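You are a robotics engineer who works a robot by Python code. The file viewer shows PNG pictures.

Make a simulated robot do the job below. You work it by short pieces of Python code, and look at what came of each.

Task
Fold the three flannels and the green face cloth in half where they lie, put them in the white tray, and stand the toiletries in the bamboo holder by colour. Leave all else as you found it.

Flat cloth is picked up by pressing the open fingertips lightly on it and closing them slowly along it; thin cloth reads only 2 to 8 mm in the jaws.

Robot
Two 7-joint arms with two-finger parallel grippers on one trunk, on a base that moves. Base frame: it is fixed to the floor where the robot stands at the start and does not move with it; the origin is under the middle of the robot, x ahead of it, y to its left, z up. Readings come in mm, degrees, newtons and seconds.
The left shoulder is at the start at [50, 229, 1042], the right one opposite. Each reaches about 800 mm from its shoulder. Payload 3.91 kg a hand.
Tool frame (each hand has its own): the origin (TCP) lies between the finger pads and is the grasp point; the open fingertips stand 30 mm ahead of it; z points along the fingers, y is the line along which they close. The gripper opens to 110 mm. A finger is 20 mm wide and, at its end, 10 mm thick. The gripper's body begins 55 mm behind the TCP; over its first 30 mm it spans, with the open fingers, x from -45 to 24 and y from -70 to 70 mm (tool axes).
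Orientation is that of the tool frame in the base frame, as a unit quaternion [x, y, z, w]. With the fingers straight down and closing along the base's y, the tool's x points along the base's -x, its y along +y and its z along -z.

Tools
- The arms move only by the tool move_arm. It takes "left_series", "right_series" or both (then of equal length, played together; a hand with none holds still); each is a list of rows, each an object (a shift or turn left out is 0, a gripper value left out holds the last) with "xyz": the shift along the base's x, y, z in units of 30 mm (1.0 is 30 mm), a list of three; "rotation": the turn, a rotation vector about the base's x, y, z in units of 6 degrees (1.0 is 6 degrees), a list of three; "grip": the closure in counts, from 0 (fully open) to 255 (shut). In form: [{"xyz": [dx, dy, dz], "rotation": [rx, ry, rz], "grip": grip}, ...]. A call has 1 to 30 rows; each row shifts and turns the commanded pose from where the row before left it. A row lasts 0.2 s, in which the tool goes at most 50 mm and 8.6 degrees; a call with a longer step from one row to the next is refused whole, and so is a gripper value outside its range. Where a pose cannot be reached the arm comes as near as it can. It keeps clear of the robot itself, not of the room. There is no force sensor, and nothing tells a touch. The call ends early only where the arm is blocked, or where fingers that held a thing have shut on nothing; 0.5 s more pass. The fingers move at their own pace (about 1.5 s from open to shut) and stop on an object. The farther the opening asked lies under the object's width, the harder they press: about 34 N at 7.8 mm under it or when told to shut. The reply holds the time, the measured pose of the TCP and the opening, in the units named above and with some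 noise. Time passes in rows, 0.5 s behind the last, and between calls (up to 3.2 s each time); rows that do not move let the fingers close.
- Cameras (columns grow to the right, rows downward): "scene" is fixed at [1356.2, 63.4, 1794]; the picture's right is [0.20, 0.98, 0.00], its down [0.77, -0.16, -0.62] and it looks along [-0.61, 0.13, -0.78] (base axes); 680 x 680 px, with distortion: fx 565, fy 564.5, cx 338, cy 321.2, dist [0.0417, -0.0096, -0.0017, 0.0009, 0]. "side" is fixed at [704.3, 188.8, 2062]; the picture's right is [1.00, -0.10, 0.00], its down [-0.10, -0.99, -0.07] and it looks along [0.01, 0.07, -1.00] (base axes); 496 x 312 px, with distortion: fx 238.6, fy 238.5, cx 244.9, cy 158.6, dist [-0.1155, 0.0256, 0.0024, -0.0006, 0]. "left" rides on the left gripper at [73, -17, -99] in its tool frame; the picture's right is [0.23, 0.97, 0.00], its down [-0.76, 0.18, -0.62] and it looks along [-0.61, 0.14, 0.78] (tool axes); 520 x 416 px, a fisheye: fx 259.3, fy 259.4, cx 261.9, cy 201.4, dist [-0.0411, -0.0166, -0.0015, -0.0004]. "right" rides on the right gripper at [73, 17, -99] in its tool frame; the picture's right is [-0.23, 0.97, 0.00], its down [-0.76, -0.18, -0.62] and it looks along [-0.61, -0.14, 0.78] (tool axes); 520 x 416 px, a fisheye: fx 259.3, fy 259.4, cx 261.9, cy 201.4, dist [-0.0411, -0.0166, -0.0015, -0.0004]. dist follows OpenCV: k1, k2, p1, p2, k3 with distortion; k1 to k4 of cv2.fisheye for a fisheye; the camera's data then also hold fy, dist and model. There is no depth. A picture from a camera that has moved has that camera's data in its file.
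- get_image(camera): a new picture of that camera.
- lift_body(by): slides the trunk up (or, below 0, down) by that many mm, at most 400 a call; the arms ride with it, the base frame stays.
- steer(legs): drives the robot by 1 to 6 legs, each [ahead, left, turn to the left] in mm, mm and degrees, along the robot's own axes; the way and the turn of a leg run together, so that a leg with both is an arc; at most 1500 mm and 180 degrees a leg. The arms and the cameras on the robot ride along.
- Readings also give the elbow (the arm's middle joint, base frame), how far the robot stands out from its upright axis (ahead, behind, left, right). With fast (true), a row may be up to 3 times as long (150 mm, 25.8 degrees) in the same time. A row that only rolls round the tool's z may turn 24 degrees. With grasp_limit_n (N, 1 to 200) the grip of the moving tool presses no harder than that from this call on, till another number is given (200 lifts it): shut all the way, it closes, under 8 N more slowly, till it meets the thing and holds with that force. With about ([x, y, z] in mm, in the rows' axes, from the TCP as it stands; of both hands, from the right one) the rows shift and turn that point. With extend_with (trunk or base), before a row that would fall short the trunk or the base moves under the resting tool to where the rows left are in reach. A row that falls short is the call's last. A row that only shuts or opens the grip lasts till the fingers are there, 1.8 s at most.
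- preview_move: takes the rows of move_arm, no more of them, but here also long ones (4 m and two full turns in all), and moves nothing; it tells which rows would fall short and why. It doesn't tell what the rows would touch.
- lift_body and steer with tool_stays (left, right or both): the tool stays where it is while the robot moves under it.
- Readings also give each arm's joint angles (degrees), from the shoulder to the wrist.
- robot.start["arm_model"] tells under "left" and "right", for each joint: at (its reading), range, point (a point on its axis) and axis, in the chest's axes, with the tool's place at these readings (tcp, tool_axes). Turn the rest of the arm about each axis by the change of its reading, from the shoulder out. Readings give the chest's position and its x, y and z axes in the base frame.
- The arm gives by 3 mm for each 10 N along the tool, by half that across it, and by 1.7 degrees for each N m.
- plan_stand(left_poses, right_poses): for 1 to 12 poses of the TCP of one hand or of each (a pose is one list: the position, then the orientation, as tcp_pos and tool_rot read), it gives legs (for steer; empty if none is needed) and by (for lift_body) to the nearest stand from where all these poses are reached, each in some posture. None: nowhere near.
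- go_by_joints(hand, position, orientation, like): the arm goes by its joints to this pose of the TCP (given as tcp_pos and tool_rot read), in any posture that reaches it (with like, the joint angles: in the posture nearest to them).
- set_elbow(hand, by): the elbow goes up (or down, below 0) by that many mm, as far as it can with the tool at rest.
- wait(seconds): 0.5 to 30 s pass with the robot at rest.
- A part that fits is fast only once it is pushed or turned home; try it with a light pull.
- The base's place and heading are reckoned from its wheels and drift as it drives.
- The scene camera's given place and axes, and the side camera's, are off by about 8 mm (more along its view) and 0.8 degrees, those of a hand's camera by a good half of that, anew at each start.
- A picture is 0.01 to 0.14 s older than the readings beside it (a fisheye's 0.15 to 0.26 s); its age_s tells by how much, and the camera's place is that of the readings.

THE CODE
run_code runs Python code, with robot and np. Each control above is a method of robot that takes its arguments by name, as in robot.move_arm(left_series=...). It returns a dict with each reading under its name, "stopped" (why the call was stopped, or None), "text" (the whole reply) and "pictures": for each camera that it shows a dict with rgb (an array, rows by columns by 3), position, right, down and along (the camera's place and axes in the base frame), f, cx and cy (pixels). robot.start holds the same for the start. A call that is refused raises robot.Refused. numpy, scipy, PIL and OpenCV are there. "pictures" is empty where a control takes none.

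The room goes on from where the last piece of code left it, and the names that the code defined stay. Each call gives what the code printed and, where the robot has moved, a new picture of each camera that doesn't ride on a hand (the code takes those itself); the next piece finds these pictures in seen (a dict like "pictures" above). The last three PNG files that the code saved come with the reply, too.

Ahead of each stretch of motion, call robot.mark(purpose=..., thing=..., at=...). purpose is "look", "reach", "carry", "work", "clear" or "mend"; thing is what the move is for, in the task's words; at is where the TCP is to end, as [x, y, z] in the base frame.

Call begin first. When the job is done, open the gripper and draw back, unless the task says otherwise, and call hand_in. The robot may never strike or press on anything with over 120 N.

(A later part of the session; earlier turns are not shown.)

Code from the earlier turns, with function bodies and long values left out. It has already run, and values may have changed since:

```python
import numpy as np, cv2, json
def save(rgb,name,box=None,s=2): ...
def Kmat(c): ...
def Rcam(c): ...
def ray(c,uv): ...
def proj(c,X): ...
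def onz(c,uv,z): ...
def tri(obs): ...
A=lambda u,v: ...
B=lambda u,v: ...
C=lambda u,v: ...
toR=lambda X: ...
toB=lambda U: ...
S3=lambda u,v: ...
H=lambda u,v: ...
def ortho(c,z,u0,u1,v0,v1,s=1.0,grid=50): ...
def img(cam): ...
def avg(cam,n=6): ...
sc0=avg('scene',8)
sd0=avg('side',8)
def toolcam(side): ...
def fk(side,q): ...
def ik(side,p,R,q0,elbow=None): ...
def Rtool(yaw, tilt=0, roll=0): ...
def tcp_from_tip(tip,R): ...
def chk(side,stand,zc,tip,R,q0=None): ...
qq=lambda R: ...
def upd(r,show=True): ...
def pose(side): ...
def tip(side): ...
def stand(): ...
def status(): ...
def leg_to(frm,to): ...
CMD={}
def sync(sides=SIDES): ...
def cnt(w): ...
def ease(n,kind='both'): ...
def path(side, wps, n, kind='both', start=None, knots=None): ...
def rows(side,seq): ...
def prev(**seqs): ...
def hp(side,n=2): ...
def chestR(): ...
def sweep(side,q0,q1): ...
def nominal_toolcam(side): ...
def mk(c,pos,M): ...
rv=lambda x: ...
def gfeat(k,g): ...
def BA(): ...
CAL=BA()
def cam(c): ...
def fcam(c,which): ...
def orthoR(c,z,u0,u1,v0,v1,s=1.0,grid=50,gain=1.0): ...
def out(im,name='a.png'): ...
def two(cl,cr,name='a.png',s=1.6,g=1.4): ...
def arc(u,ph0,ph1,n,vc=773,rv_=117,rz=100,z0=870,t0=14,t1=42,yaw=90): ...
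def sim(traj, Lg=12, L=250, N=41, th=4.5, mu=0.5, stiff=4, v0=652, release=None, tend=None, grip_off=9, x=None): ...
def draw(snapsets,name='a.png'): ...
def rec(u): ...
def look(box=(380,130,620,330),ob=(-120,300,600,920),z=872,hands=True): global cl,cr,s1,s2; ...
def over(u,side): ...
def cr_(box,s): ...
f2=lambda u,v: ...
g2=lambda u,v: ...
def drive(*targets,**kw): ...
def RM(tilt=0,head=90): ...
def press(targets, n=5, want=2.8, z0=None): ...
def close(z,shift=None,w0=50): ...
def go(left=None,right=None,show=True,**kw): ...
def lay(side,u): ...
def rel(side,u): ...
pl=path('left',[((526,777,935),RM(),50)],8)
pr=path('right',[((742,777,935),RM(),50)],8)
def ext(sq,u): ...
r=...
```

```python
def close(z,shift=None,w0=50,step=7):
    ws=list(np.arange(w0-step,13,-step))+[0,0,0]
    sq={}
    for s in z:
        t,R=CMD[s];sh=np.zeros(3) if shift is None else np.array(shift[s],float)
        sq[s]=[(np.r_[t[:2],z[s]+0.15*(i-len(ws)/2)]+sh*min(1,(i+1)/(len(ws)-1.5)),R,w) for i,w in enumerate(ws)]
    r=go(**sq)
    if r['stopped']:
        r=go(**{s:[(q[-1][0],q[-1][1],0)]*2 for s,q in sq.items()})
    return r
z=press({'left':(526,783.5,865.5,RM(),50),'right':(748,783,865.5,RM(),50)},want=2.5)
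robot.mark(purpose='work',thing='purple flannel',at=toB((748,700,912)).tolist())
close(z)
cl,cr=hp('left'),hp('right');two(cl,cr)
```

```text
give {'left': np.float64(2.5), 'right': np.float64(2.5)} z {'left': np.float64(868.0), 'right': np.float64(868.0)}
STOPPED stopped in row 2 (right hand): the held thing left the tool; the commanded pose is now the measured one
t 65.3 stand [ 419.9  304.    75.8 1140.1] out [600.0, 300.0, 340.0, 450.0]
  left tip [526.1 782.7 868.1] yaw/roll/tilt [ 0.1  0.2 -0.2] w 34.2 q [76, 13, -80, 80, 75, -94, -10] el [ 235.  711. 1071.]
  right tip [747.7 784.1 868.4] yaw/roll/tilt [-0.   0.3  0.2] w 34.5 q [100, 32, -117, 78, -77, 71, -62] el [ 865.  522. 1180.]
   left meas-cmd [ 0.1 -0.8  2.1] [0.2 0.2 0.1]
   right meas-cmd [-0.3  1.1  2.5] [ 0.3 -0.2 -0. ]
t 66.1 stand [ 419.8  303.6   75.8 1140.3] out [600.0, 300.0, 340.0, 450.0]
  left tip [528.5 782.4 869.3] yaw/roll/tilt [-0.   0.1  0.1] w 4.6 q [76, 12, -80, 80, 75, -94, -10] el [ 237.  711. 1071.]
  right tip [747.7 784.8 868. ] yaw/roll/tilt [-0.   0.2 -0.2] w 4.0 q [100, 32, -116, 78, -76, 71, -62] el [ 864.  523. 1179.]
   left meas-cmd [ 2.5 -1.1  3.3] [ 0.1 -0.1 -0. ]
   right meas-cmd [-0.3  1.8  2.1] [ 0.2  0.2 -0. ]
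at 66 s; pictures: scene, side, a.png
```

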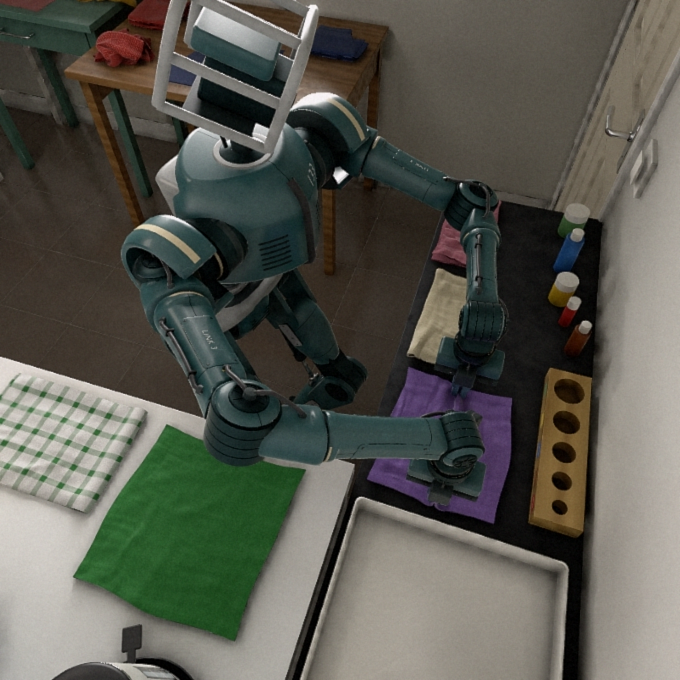

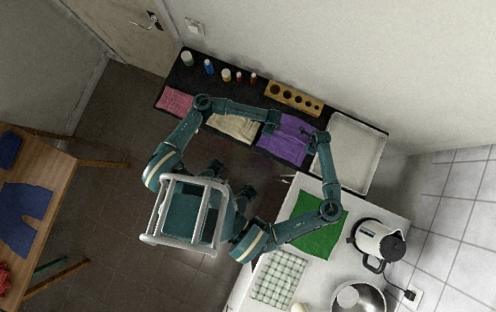

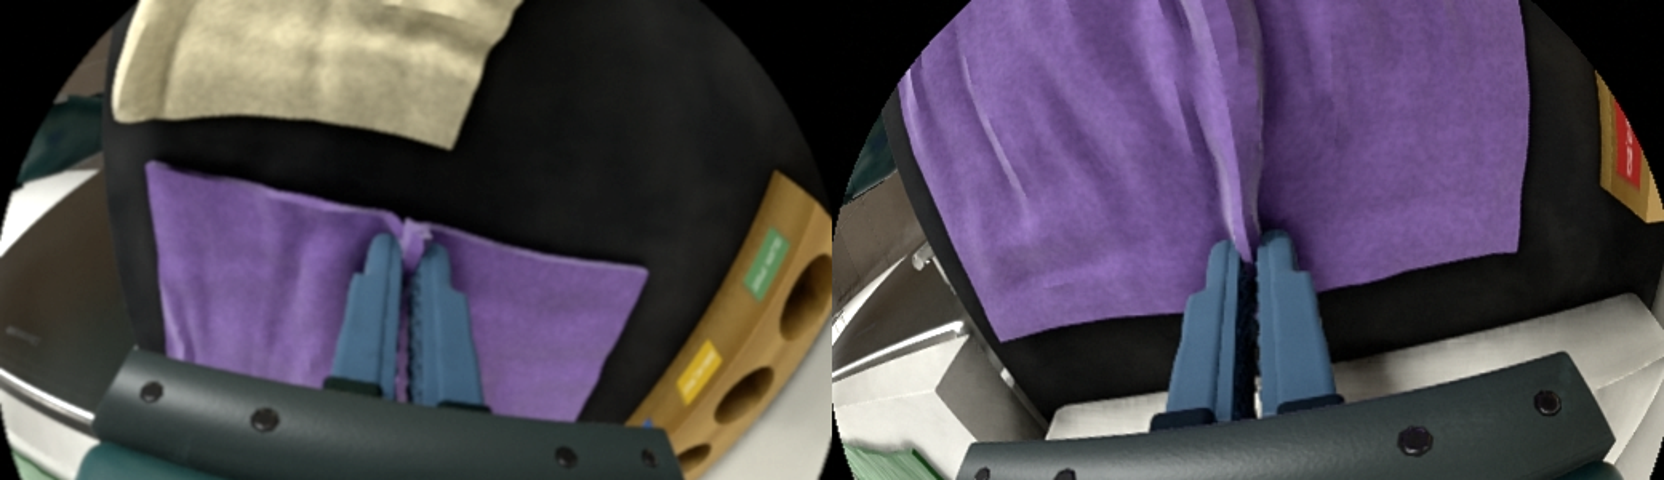

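```python
def liftlay(side,u,v0,v1,v2,zt=868,t=38,dz=20):
    a=path(side,[((u,v0+0.25*(v1-v0),zt+52),RM(0)),((u,v1,zt+114),RM(0))],8)
    a+=[a[-1]]
    d=v1-v2
    return a+path(side,[((u,v1-.18*d,zt+94),RM(t*.2)),((u,v1-.47*d,zt+64),RM(t*.55)),((u,v1-.77*d,zt+36),RM(t*.85)),((u,v2,zt+dz),RM(t))],12,start=a[-1][:2])
pl,pr=liftlay('left',527.5,783,840,718),liftlay('right',748,783,840,718)
r=prev(left=pl,right=pr)
if 'every row' in r['text']:
    r=go(left=pl,right=pr)
    look(box=(330,330,570,550),ob=(430,840,600,940))
```

```text
left_series 21 max step 21.4 3.7
right_series 21 max step 21.4 3.7
every row is in reach
t 70.8 stand [ 419.9  304.3   75.8 1140.3] out [490.0, 300.0, 320.0, 560.0]
  left tip [527.8 719.  887.1] yaw/roll/tilt [-0.3 37.9 -0.1] w 4.5 q [79, 9, -96, 113, 43, -105, 25] el [ 256.  710. 1080.]
  right tip [748.7 718.3 887.1] yaw/roll/tilt [ 0.  37.8  0.1] w 3.8 q [103, 62, -122, 126, -135, 50, -20] el [ 951.  387. 1167.]
   left meas-cmd [ 0.3  1.  -0.9] [-0.1  0.1 -0.2]
   right meas-cmd [ 0.7  0.3 -0.9] [-0.2 -0.1 -0.1]
at 71 s; pictures: scene, side, b.png, c.png, a.png
```

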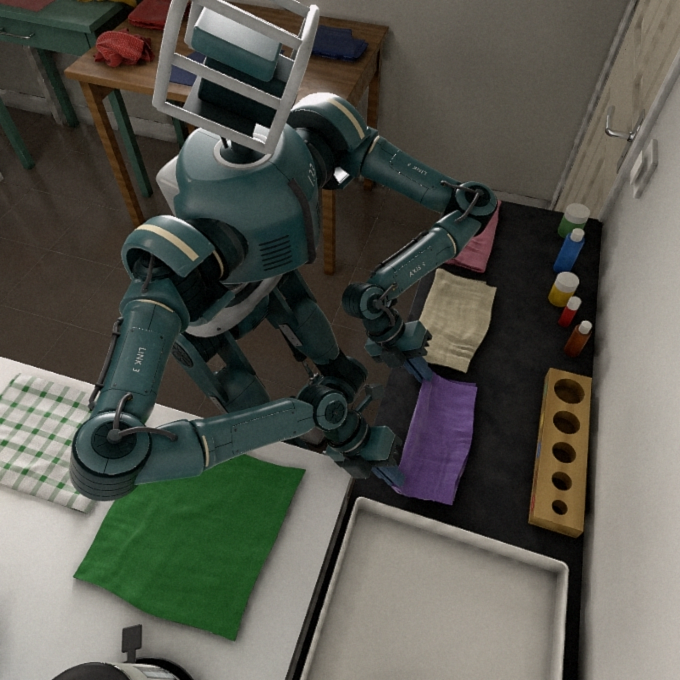

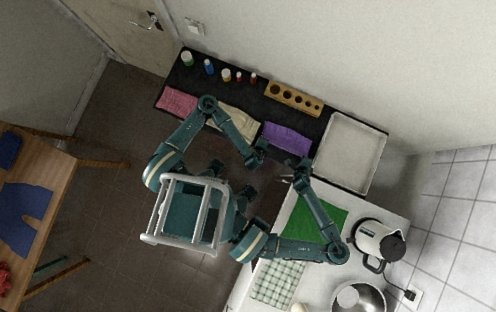

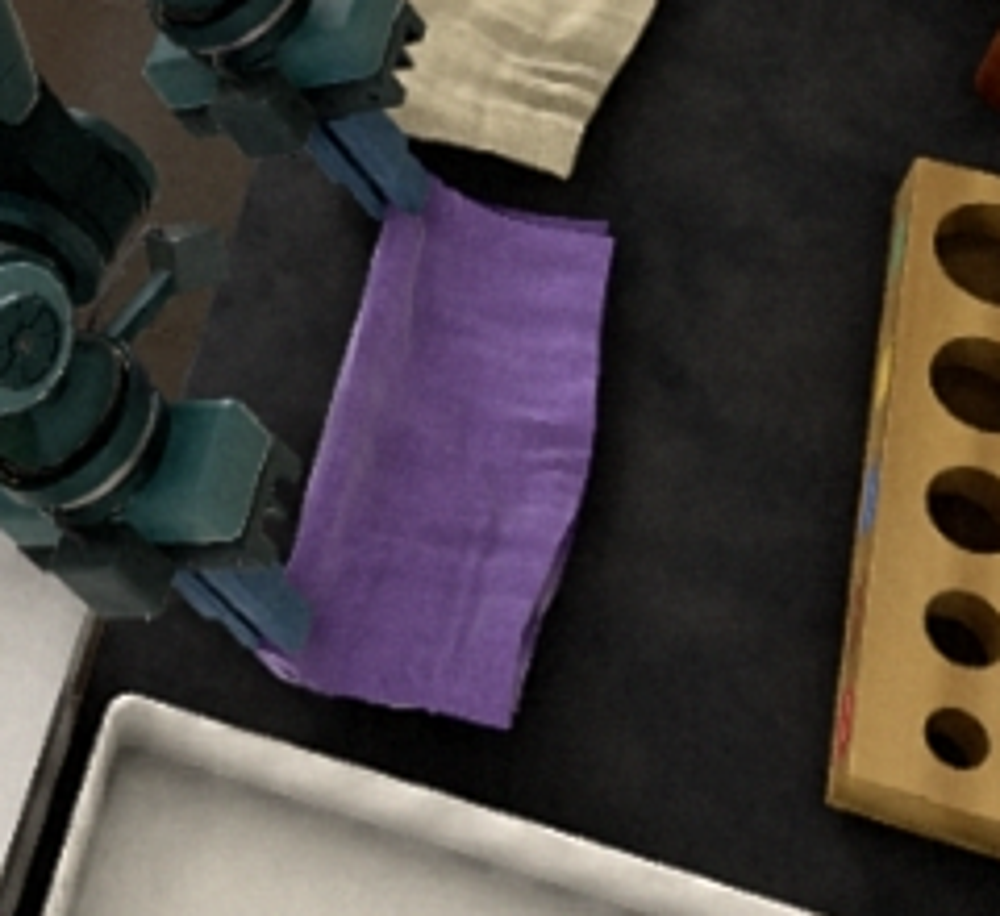

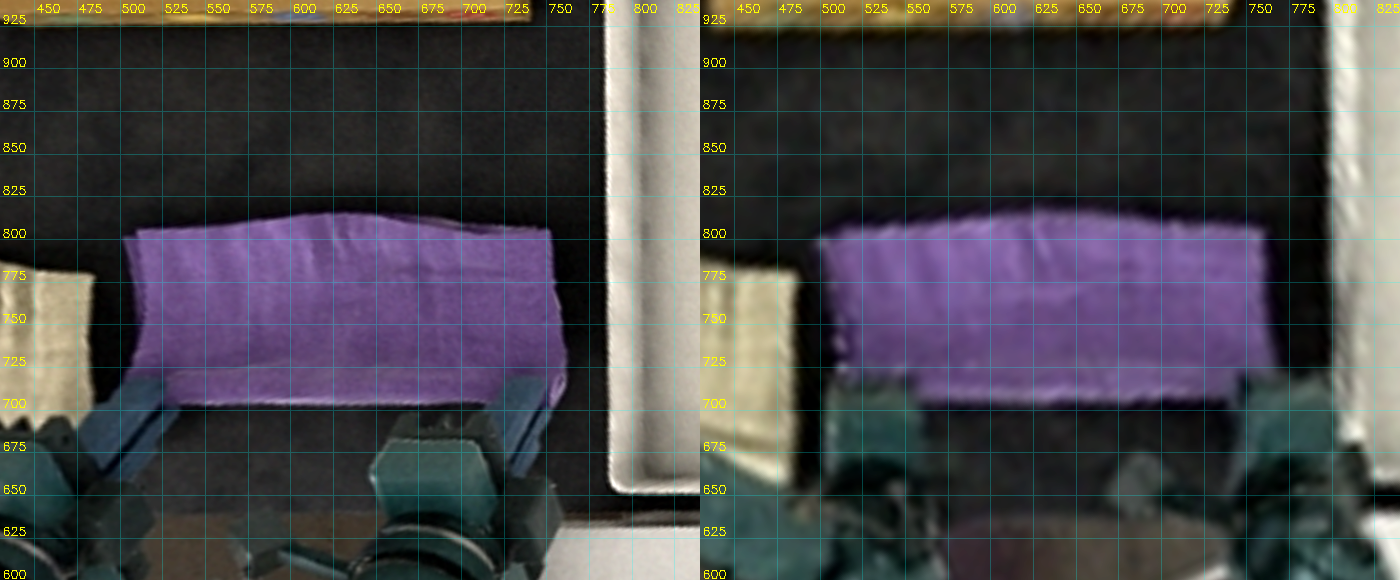

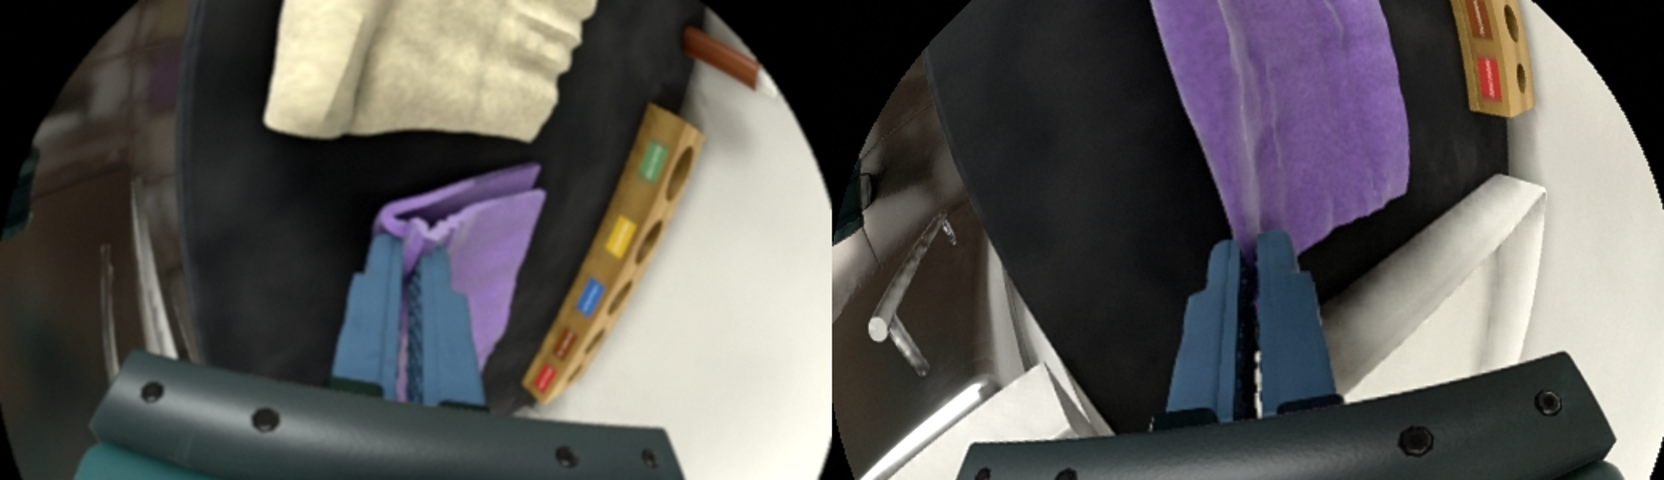

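```python
def rel(side,u):
    a=[((u,712,888),RM(38)),((u,708,888.5),RM(38)),((u,707,889.5),RM(38),28),((u,705,891),RM(38),28)]
    return a+path(side,[((u,685,905),RM(35),28),((u,675,930),RM(24),28),((u,675,985),RM(5),50)],8,start=a[-1][:2])
pl,pr=rel('left',527.5),rel('right',748)
r=prev(left=pl,right=pr)
if 'every row' in r['text']:
    robot.mark(purpose='clear',thing='purple flannel',at=toB(tcp_from_tip(pr[-1][0],pr[-1][1])).tolist())
    r=go(left=pl,right=pr)
    look(box=(330,330,570,550),ob=(430,840,600,940))
```

```text
left_series 12 max step 17.0 5.5
right_series 12 max step 17.0 5.5
every row is in reach
t 73.6 stand [ 419.8  304.4   75.8 1141.1] out [490.0, 300.0, 330.0, 530.0]
  left tip [527.7 675.4 984.9] yaw/roll/tilt [-0.   4.9  0.1] w 50.5 q [91, 13, -79, 104, 89, -102, 15] el [ 238.  718. 1149.]
  right tip [747.6 675.5 984.4] yaw/roll/tilt [0.2 4.9 0.1] w 49.8 q [120, 52, -116, 111, -77, 79, -50] el [ 925.  416. 1238.]
   left meas-cmd [ 0.2  0.4 -0.1] [-0.1 -0.1 -0.1]
   right meas-cmd [-0.4  0.5 -0.6] [-0.1 -0.1  0.2]
at 74 s; pictures: scene, side, b.png, c.png, a.png
```

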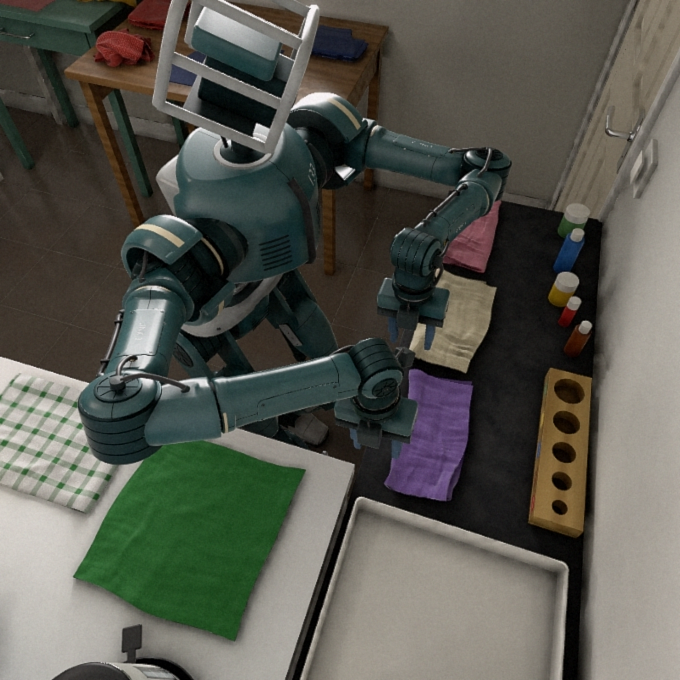

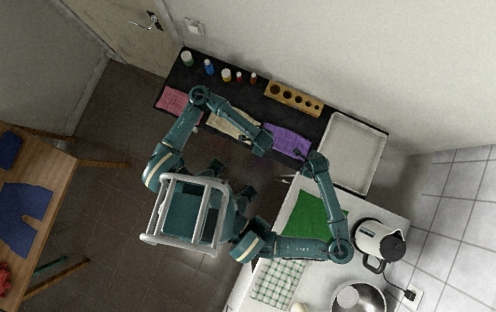

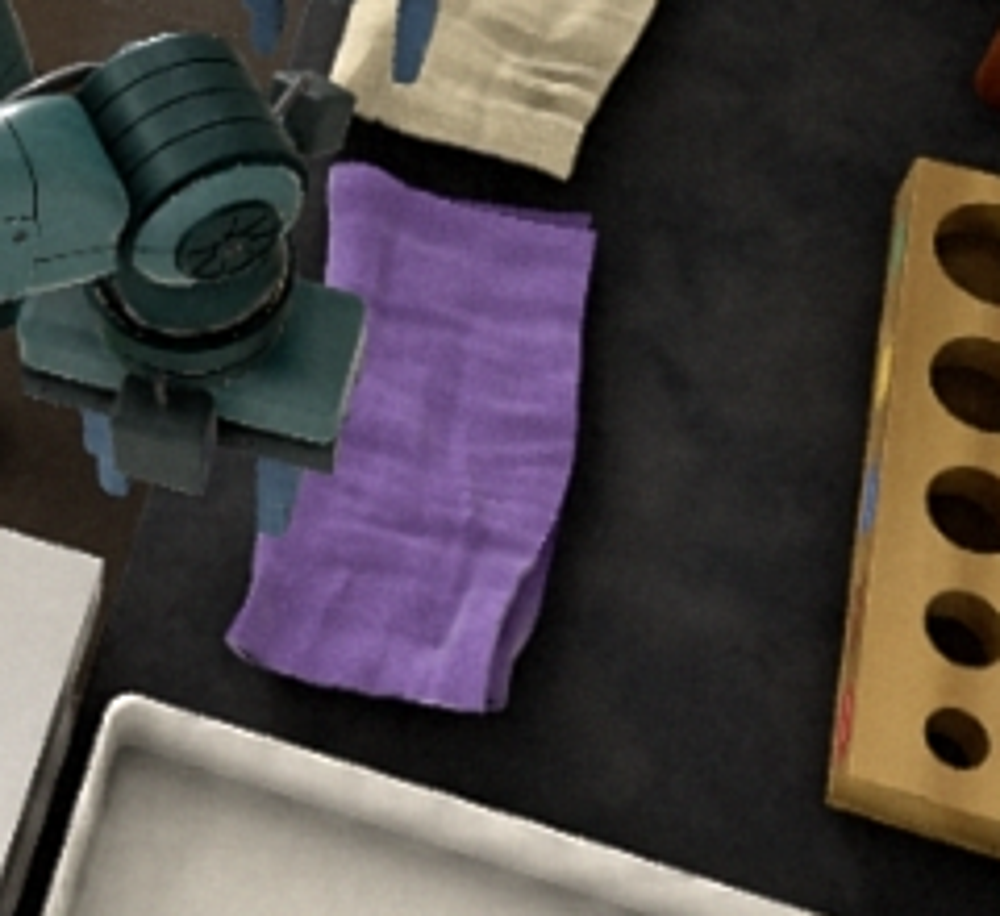

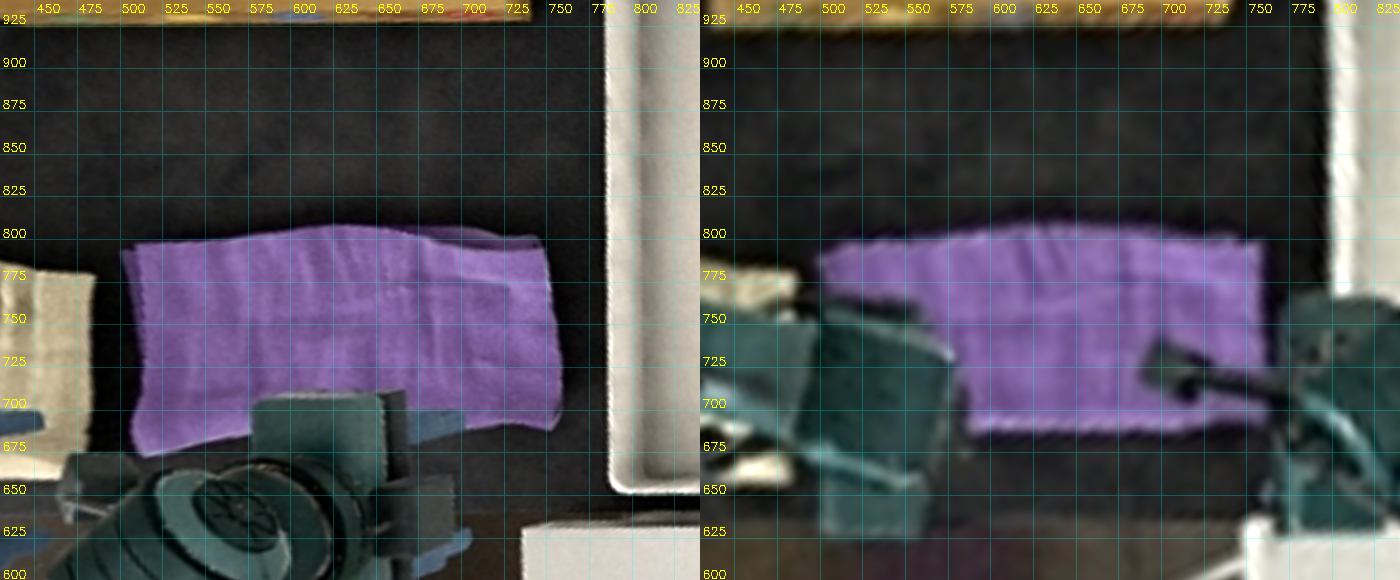

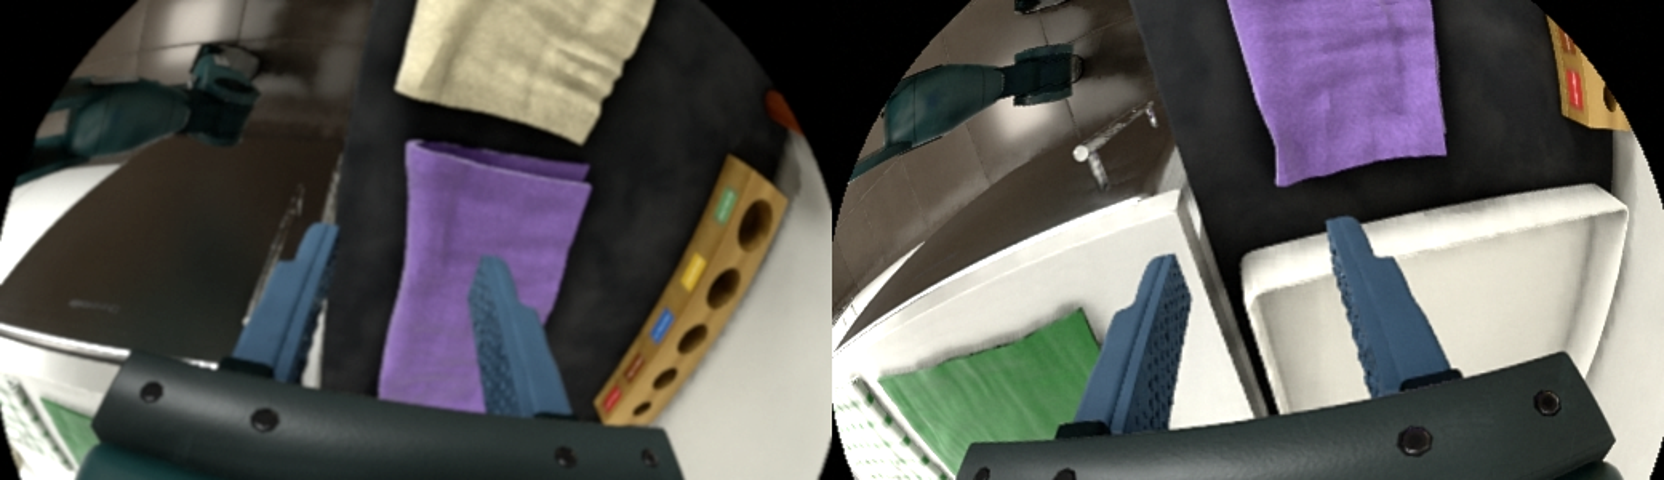

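```python
def onplane(c,uv,ax,val):
    d=ray(c,uv);p=c['position'];return p+d*(val-p[ax])/d[ax]
SC,SD=CAL['SC'],CAL['SD']
print('stand1 (68,290): backpack',onplane(SC,(249,82),0,150).round(0),'pelvis rear',onplane(SC,(236,210),0,150).round(0),'hip rear',onplane(SC,(232,245),0,240).round(0),'knee front',onplane(SC,(362,340),0,215).round(0),'chest front',onplane(SC,(372,110),0,100).round(0),'heel',onplane(SC,(274,395),0,215).round(0),'toe',onplane(SC,(326,410),0,215).round(0))
print('handle',tri([(SC,C(650,905)),(SD,B(625,645)),(cam(cr),g2(1081,152))]))
print('counter corner',tri([(SC,C(709,929)),(SD,B(671,604)),(cam(cr),g2(1178,190))]))
print('green',tri([(SC,C(611,940)),(SD,B(682,676)),(cam(cr),g2(1083,308))]),tri([(SC,C(333,850)),(SD,B(595,873)),(cam(cr),g2(879,378))]))
out(orthoR(fcam(sd0,'SD'),900,740,1160,600,1040,2.5,20,1.0),'a.png')
out(orthoR(fcam(sc0,'SC'),900,740,1160,600,1040,2.5,20,1.0),'b.png')
out(np.hstack([orthoR(cam(cr),z_,740,1160,600,1040,1.7,20,1.0) for z_ in(900,866)]),'c.png')
```

```text
stand1 (68,290): backpack [ 150.  210. 1191.] pelvis rear [150. 125. 830.] hip rear [240. 150. 796.] knee front [215. 497. 508.] chest front [ 100.  460. 1149.] heel [215. 182.  35.] toe [215. 381.  39.]
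handle (array([718.19707695, 570.74148798, 834.15195876]), [4.002896345495775, 7.760835670871487, 7.592176588618001])
counter corner (array([746.10552361, 636.53736993, 891.07928755]), [3.900091208620002, 2.582050125339009, 5.607879803512509])
green (array([790.44144773, 561.84666427, 907.44007746]), [3.569524206384216, 3.2538331154438263, 4.903967851176049]) (array([790.60371678, 301.46830081, 908.19044302]), [3.6875423126250286, 1.5569215569858263, 3.1071752946425226])
at 74 s; pictures: a.png, b.png, c.png
```

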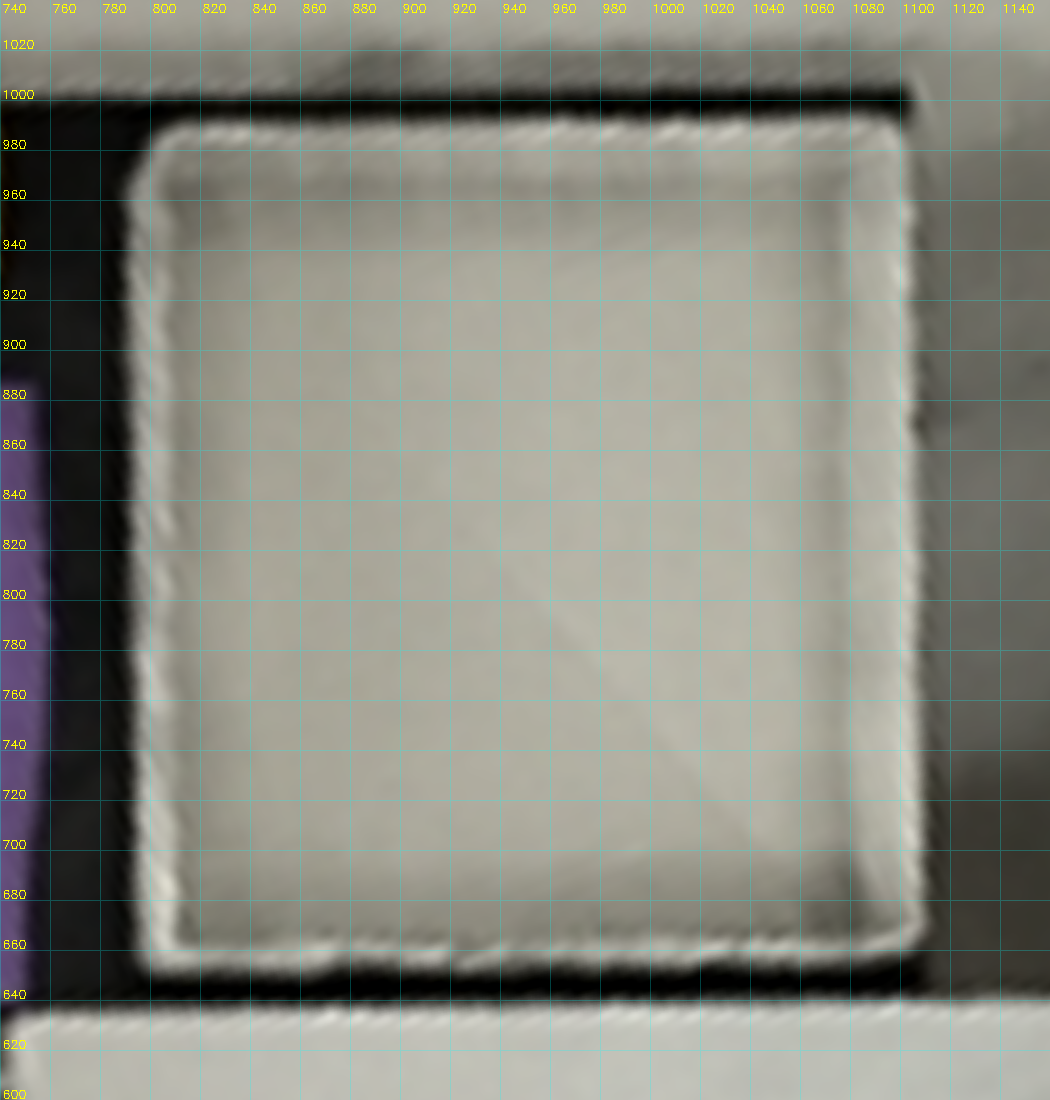

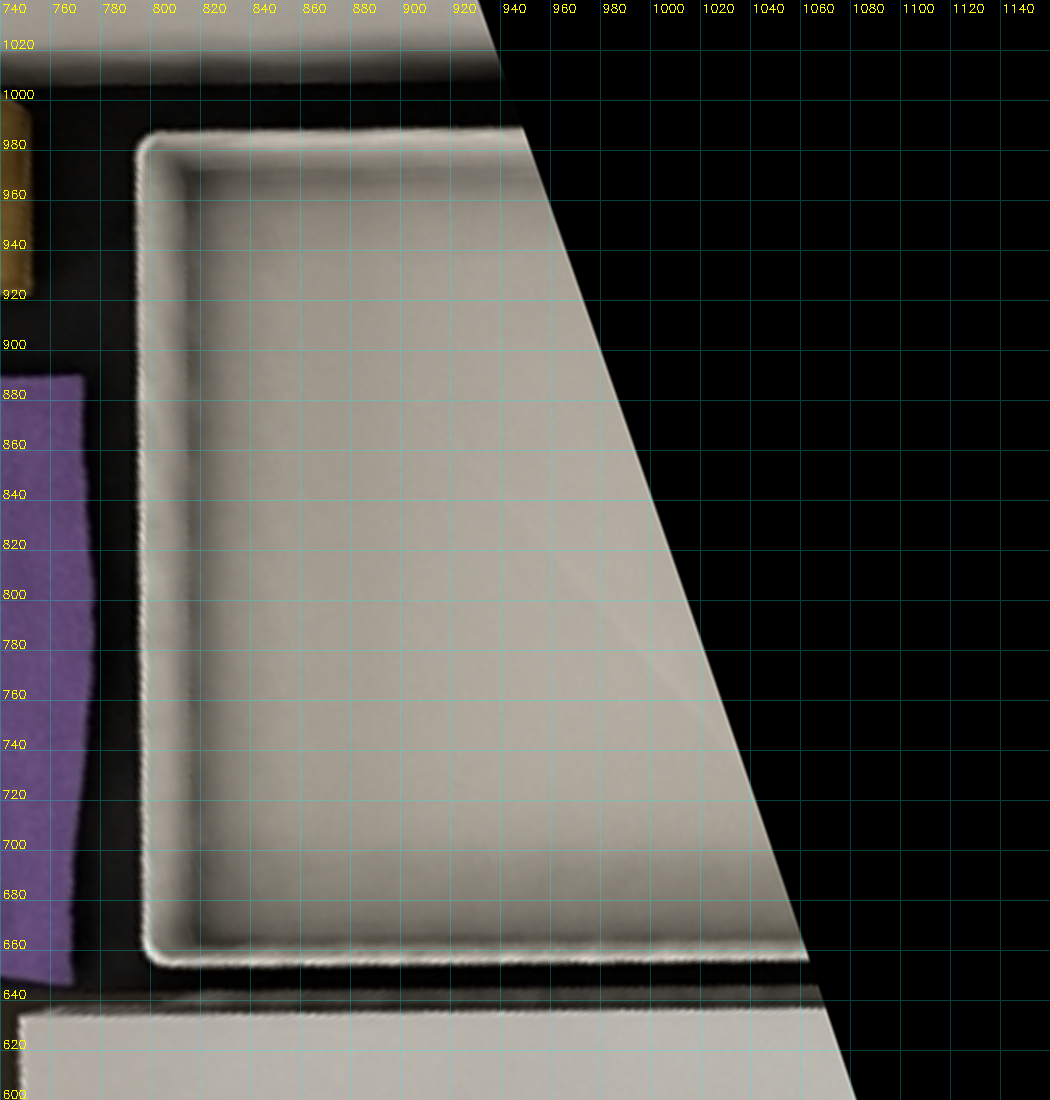

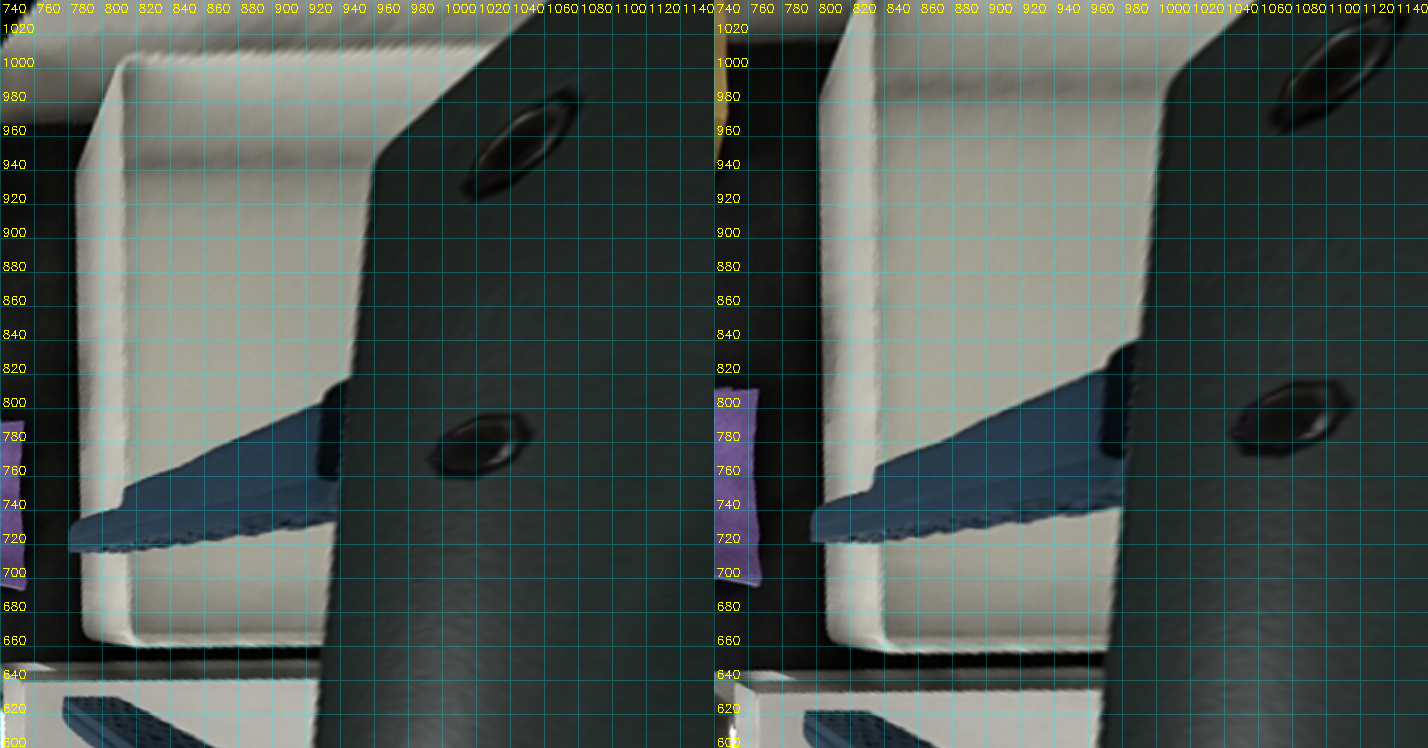

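```python
robot.mark(purpose='reach',thing='green face cloth',at=toB((925,322,945)).tolist())
drive((415,318,9))
RG=lambda t=0:RM(t,0)
pl=path('left',[((925,552,985),RG(),50)],7);pr=path('right',[((925,324,985),RG(),50)],7)
def ext(sq,v):
    return path('left',[((925,v,915),RG()),((960,v,1030),RG(0)),((895,v,975),RG(25)),((835,v,935),RG(42)),((812,v,955),RG(36))],14,start=sq[-1][:2])
r=prev(left=pl+ext(pl,552),right=pr+ext(pr,324))
if 'every row' in r['text']:
    r=go(left=pl,right=pr)
    cl,cr=hp('left'),hp('right');two(cl,cr,g=1)
    out(np.hstack([orthoR(cam(c),912,760,1100,270,600,2.2,20,1.0) for c in(cl,cr)]),'b.png')
```

```text
t 76.9 stand [ 415.9  317.8    9.4 1141. ] out [490.0, 300.0, 330.0, 530.0]
  left tip [799.2 367.3 984.2] yaw/roll/tilt [-66.5   5.    0.1] w 50.5 q [91, 12, -79, 104, 88, -102, 15] el [ 722.  649. 1149.]
  right tip [887.3 165.1 983.8] yaw/roll/tilt [-66.2   5.    0.1] w 49.8 q [120, 52, -116, 112, -77, 79, -50] el [ 720. -101. 1237.]
left_series 21 max step 54.5 6.6
right_series 21 max step 54.5 6.6
every row is in reach
t 78.9 stand [ 415.7  317.6    9.4 1140.8] out [600.0, 300.0, 420.0, 380.0]
  left tip [924.8 551.9 984.9] yaw/roll/tilt [-90.   -0.   -0.2] w 50.5 q [90, 28, -78, 77, 87, -102, -50] el [ 686.  724. 1145.]
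  right tip [924.6 323.9 985.6] yaw/roll/tilt [-89.7   0.3   0. ] w 49.8 q [113, 20, -112, 84, -67, 80, -23] el [ 790.   59. 1252.]
   left meas-cmd [-0.2 -0.1 -0.1] [0.2 0.  0. ]
   right meas-cmd [-0.4 -0.1  0.6] [-0.  -0.3  0.3]
at 79 s; pictures: scene, side, a.png, b.png
```

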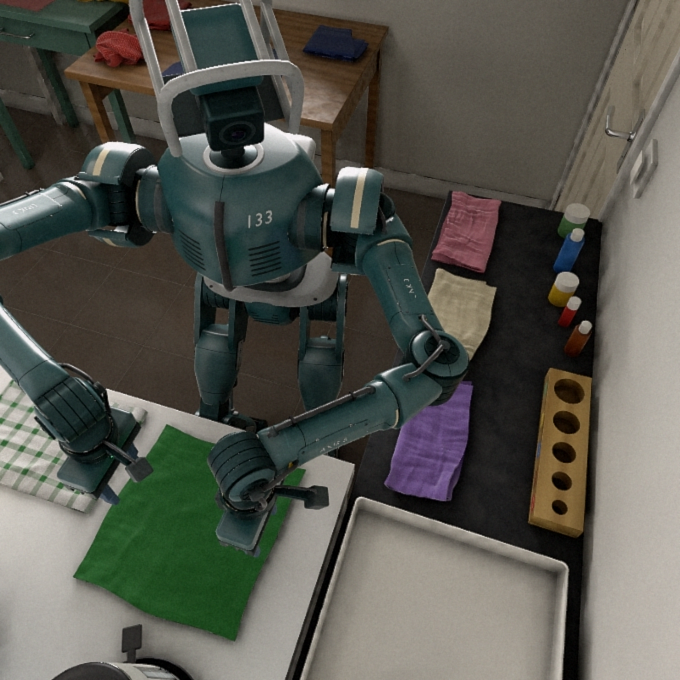

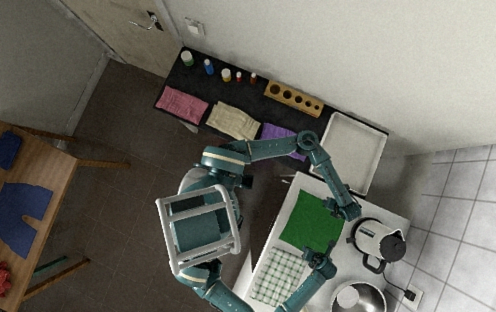

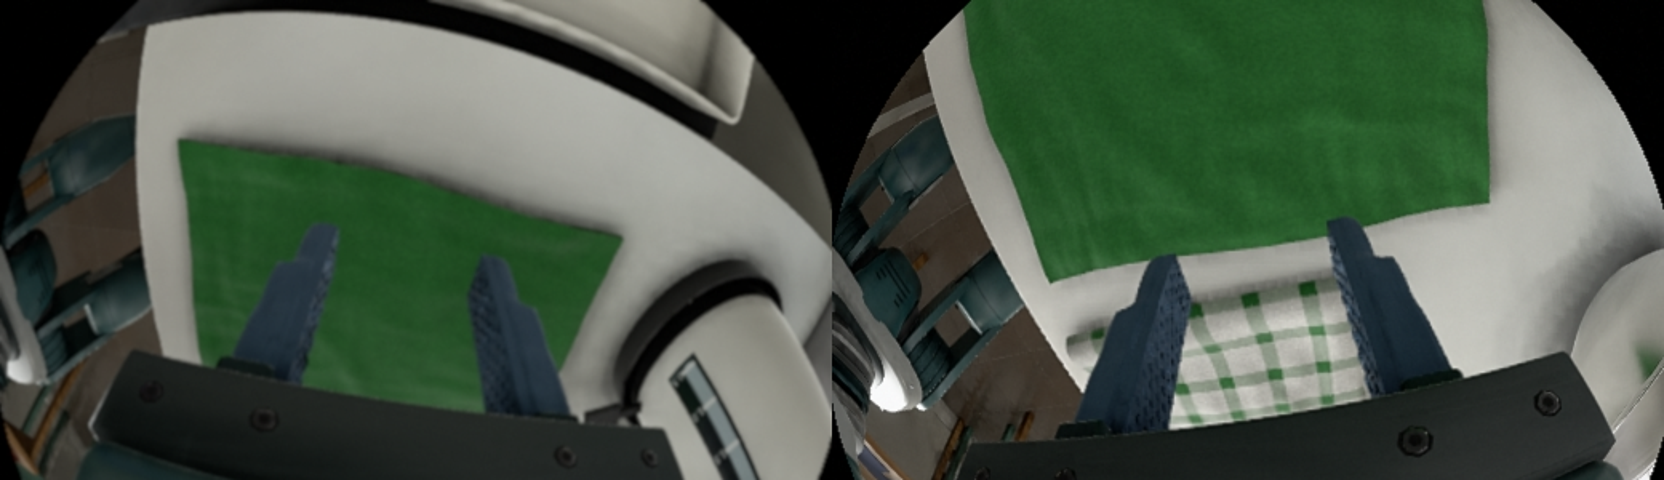

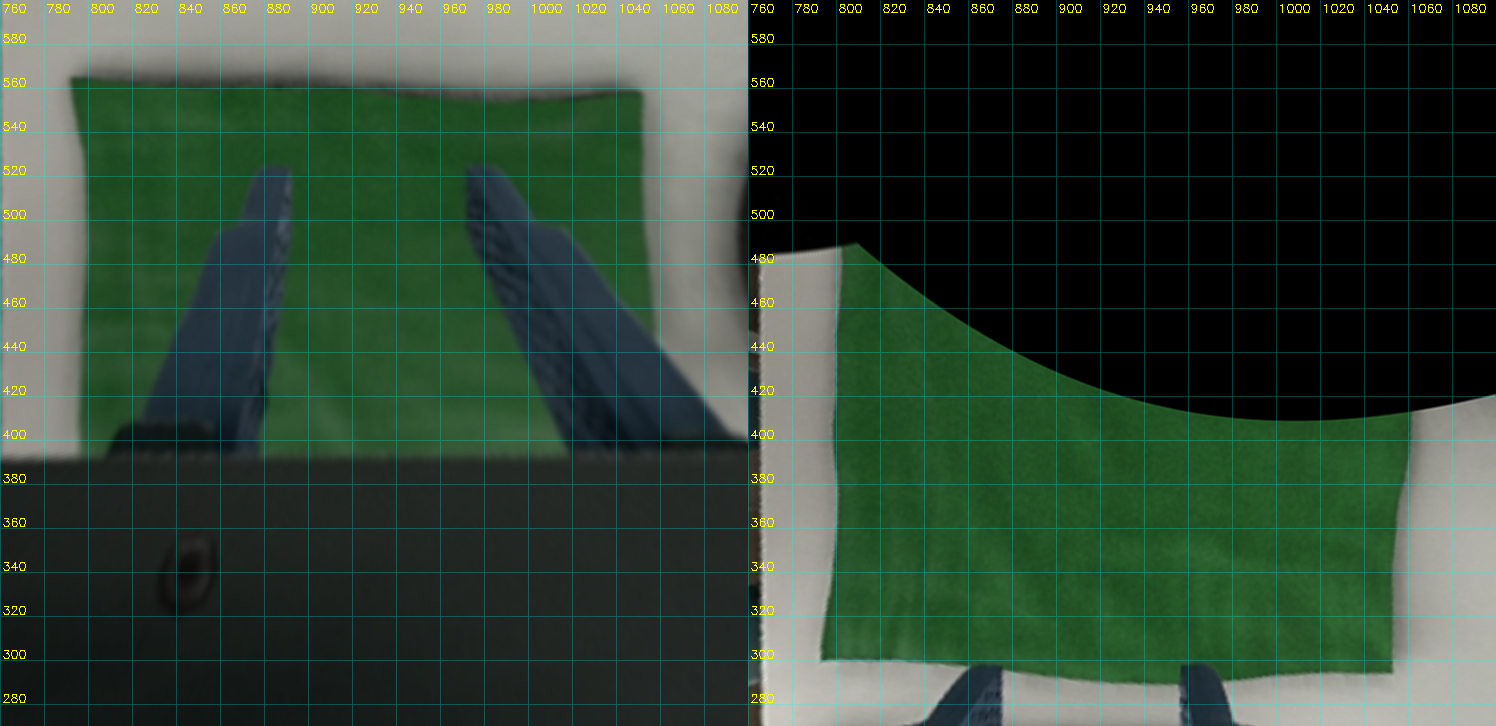

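```python
z=press({'left':(926,543,911.5,RG(),50),'right':(927,309,911.5,RG(),50)},want=2.5)
robot.mark(purpose='work',thing='green face cloth',at=toB((815,309,955)).tolist())
def shut(z):
    sq={s:[(np.r_[CMD[s][0][:2],z[s]],CMD[s][1],0)]*2 for s in z}
    r=go(**sq)
    if r['stopped']: r=go(**sq)
shut(z)
cl,cr=hp('left'),hp('right');two(cl,cr,g=1)
```

```text
give {'left': np.float64(0.2), 'right': np.float64(0.2)} z {'left': np.float64(911.7), 'right': np.float64(911.7)}
give {'left': np.float64(0.7), 'right': np.float64(0.0)} z {'left': np.float64(909.7), 'right': np.float64(909.0)}
give {'left': np.float64(2.2), 'right': np.float64(1.5)} z {'left': np.float64(908.7), 'right': np.float64(908.0)}
t 82.9 stand [ 415.4  317.4    9.4 1142.2] out [600.0, 300.0, 420.0, 400.0]
  left tip [926.1 541.9 908.8] yaw/roll/tilt [-90.1   0.6   0.1] w 7.0 q [83, 28, -81, 79, 82, -94, -49] el [ 685.  723. 1110.]
  right tip [926.8 309.3 908.2] yaw/roll/tilt [-89.8   0.1  -0.1] w 5.8 q [106, 22, -116, 86, -73, 72, -23] el [ 800.   51. 1215.]
   left meas-cmd [ 0.1 -1.1  2.6] [-0.1 -0.6 -0.1]
   right meas-cmd [-0.2  0.3  2.7] [ 0.1 -0.1  0.2]
at 83 s; pictures: scene, side, a.png
```

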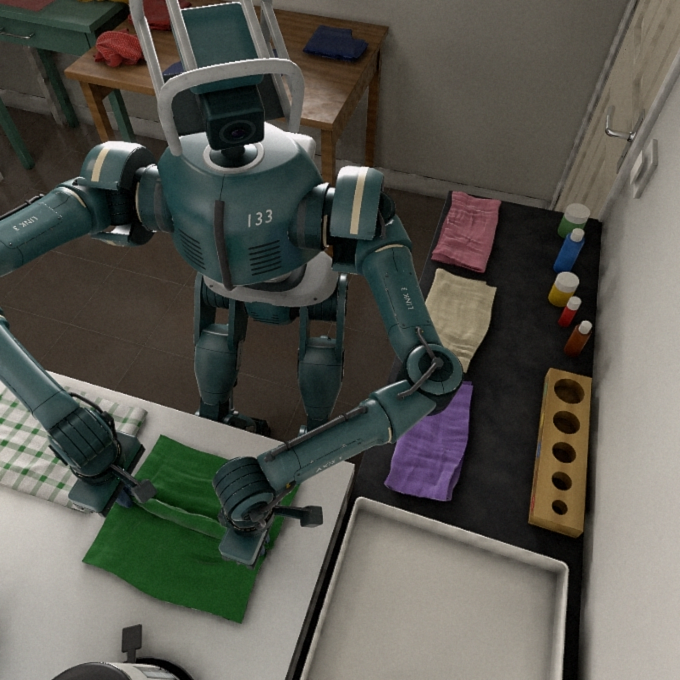

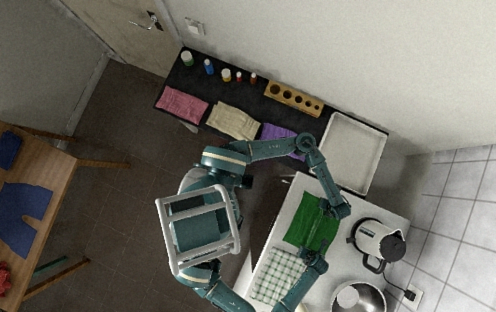

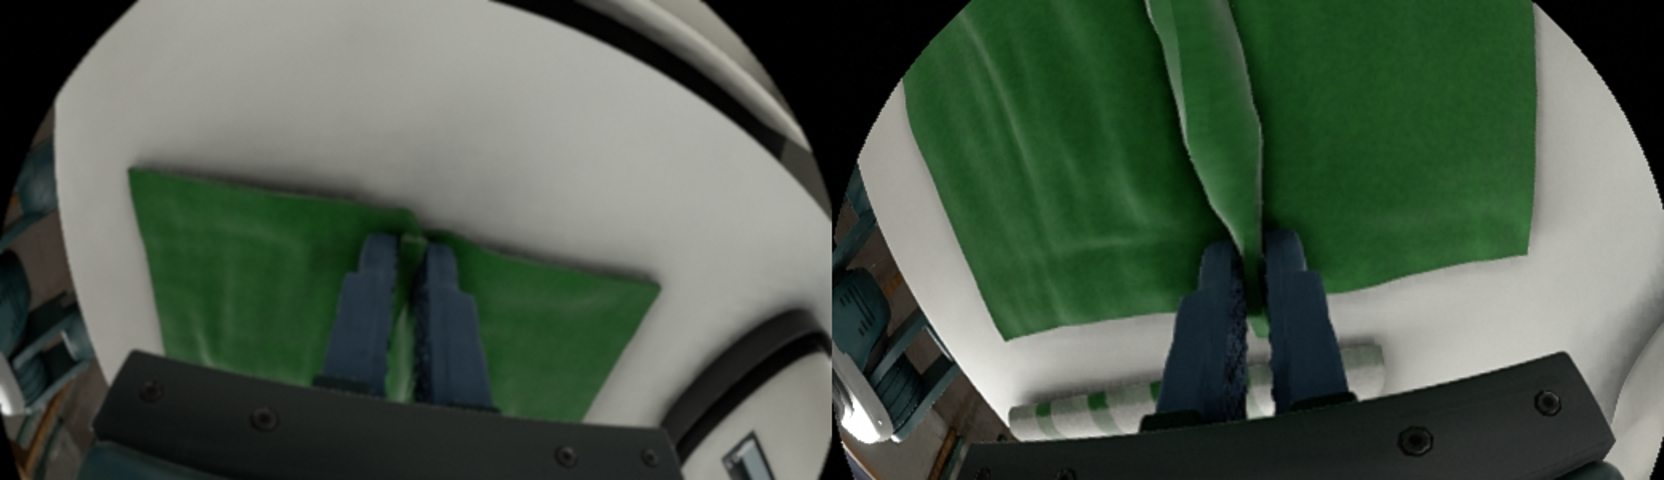

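```python
def liftlayG(side,v,u0,u1,u2,zt=908.5,t=45,dz=19):
    a=path(side,[((u0+0.25*(u1-u0),v,zt+54),RG(0)),((u1,v,zt+119),RG(0))],8)
    a+=[a[-1]]
    d=u1-u2
    return a+path(side,[((u1-.18*d,v,zt+98),RG(t*.2)),((u1-.47*d,v,zt+66),RG(t*.55)),((u1-.77*d,v,zt+36),RG(t*.85)),((u2,v,zt+dz),RG(t))],12,start=a[-1][:2])
pl,pr=liftlayG('left',542.5,926,965,832),liftlayG('right',309,927,965,832)
r=prev(left=pl,right=pr)
if 'every row' in r['text']:
    r=go(left=pl,right=pr)
    look(box=(60,400,330,650),ob=(740,1100,250,620),z=912)
```

```text
left_series 21 max step 21.6 4.4
right_series 21 max step 21.6 4.4
every row is in reach
t 87.5 stand [ 415.8  317.6    9.4 1141.1] out [460.0, 300.0, 530.0, 340.0]
  left tip [831.4 542.1 927.8] yaw/roll/tilt [-89.8  44.9   0.1] w 4.3 q [73, 56, -86, 138, 33, -78, -12] el [ 568.  823. 1087.]
  right tip [831.6 309.2 927.1] yaw/roll/tilt [-89.5  45.1   0.4] w 4.5 q [119, 10, -127, 133, -125, 80, 50] el [ 780.  109. 1280.]
   left meas-cmd [-0.6 -0.4  0.3] [-0.1  0.1  0.1]
   right meas-cmd [-0.4  0.2 -0.4] [-0.3 -0.1  0.2]
at 88 s; pictures: scene, side, b.png, c.png, a.png
```

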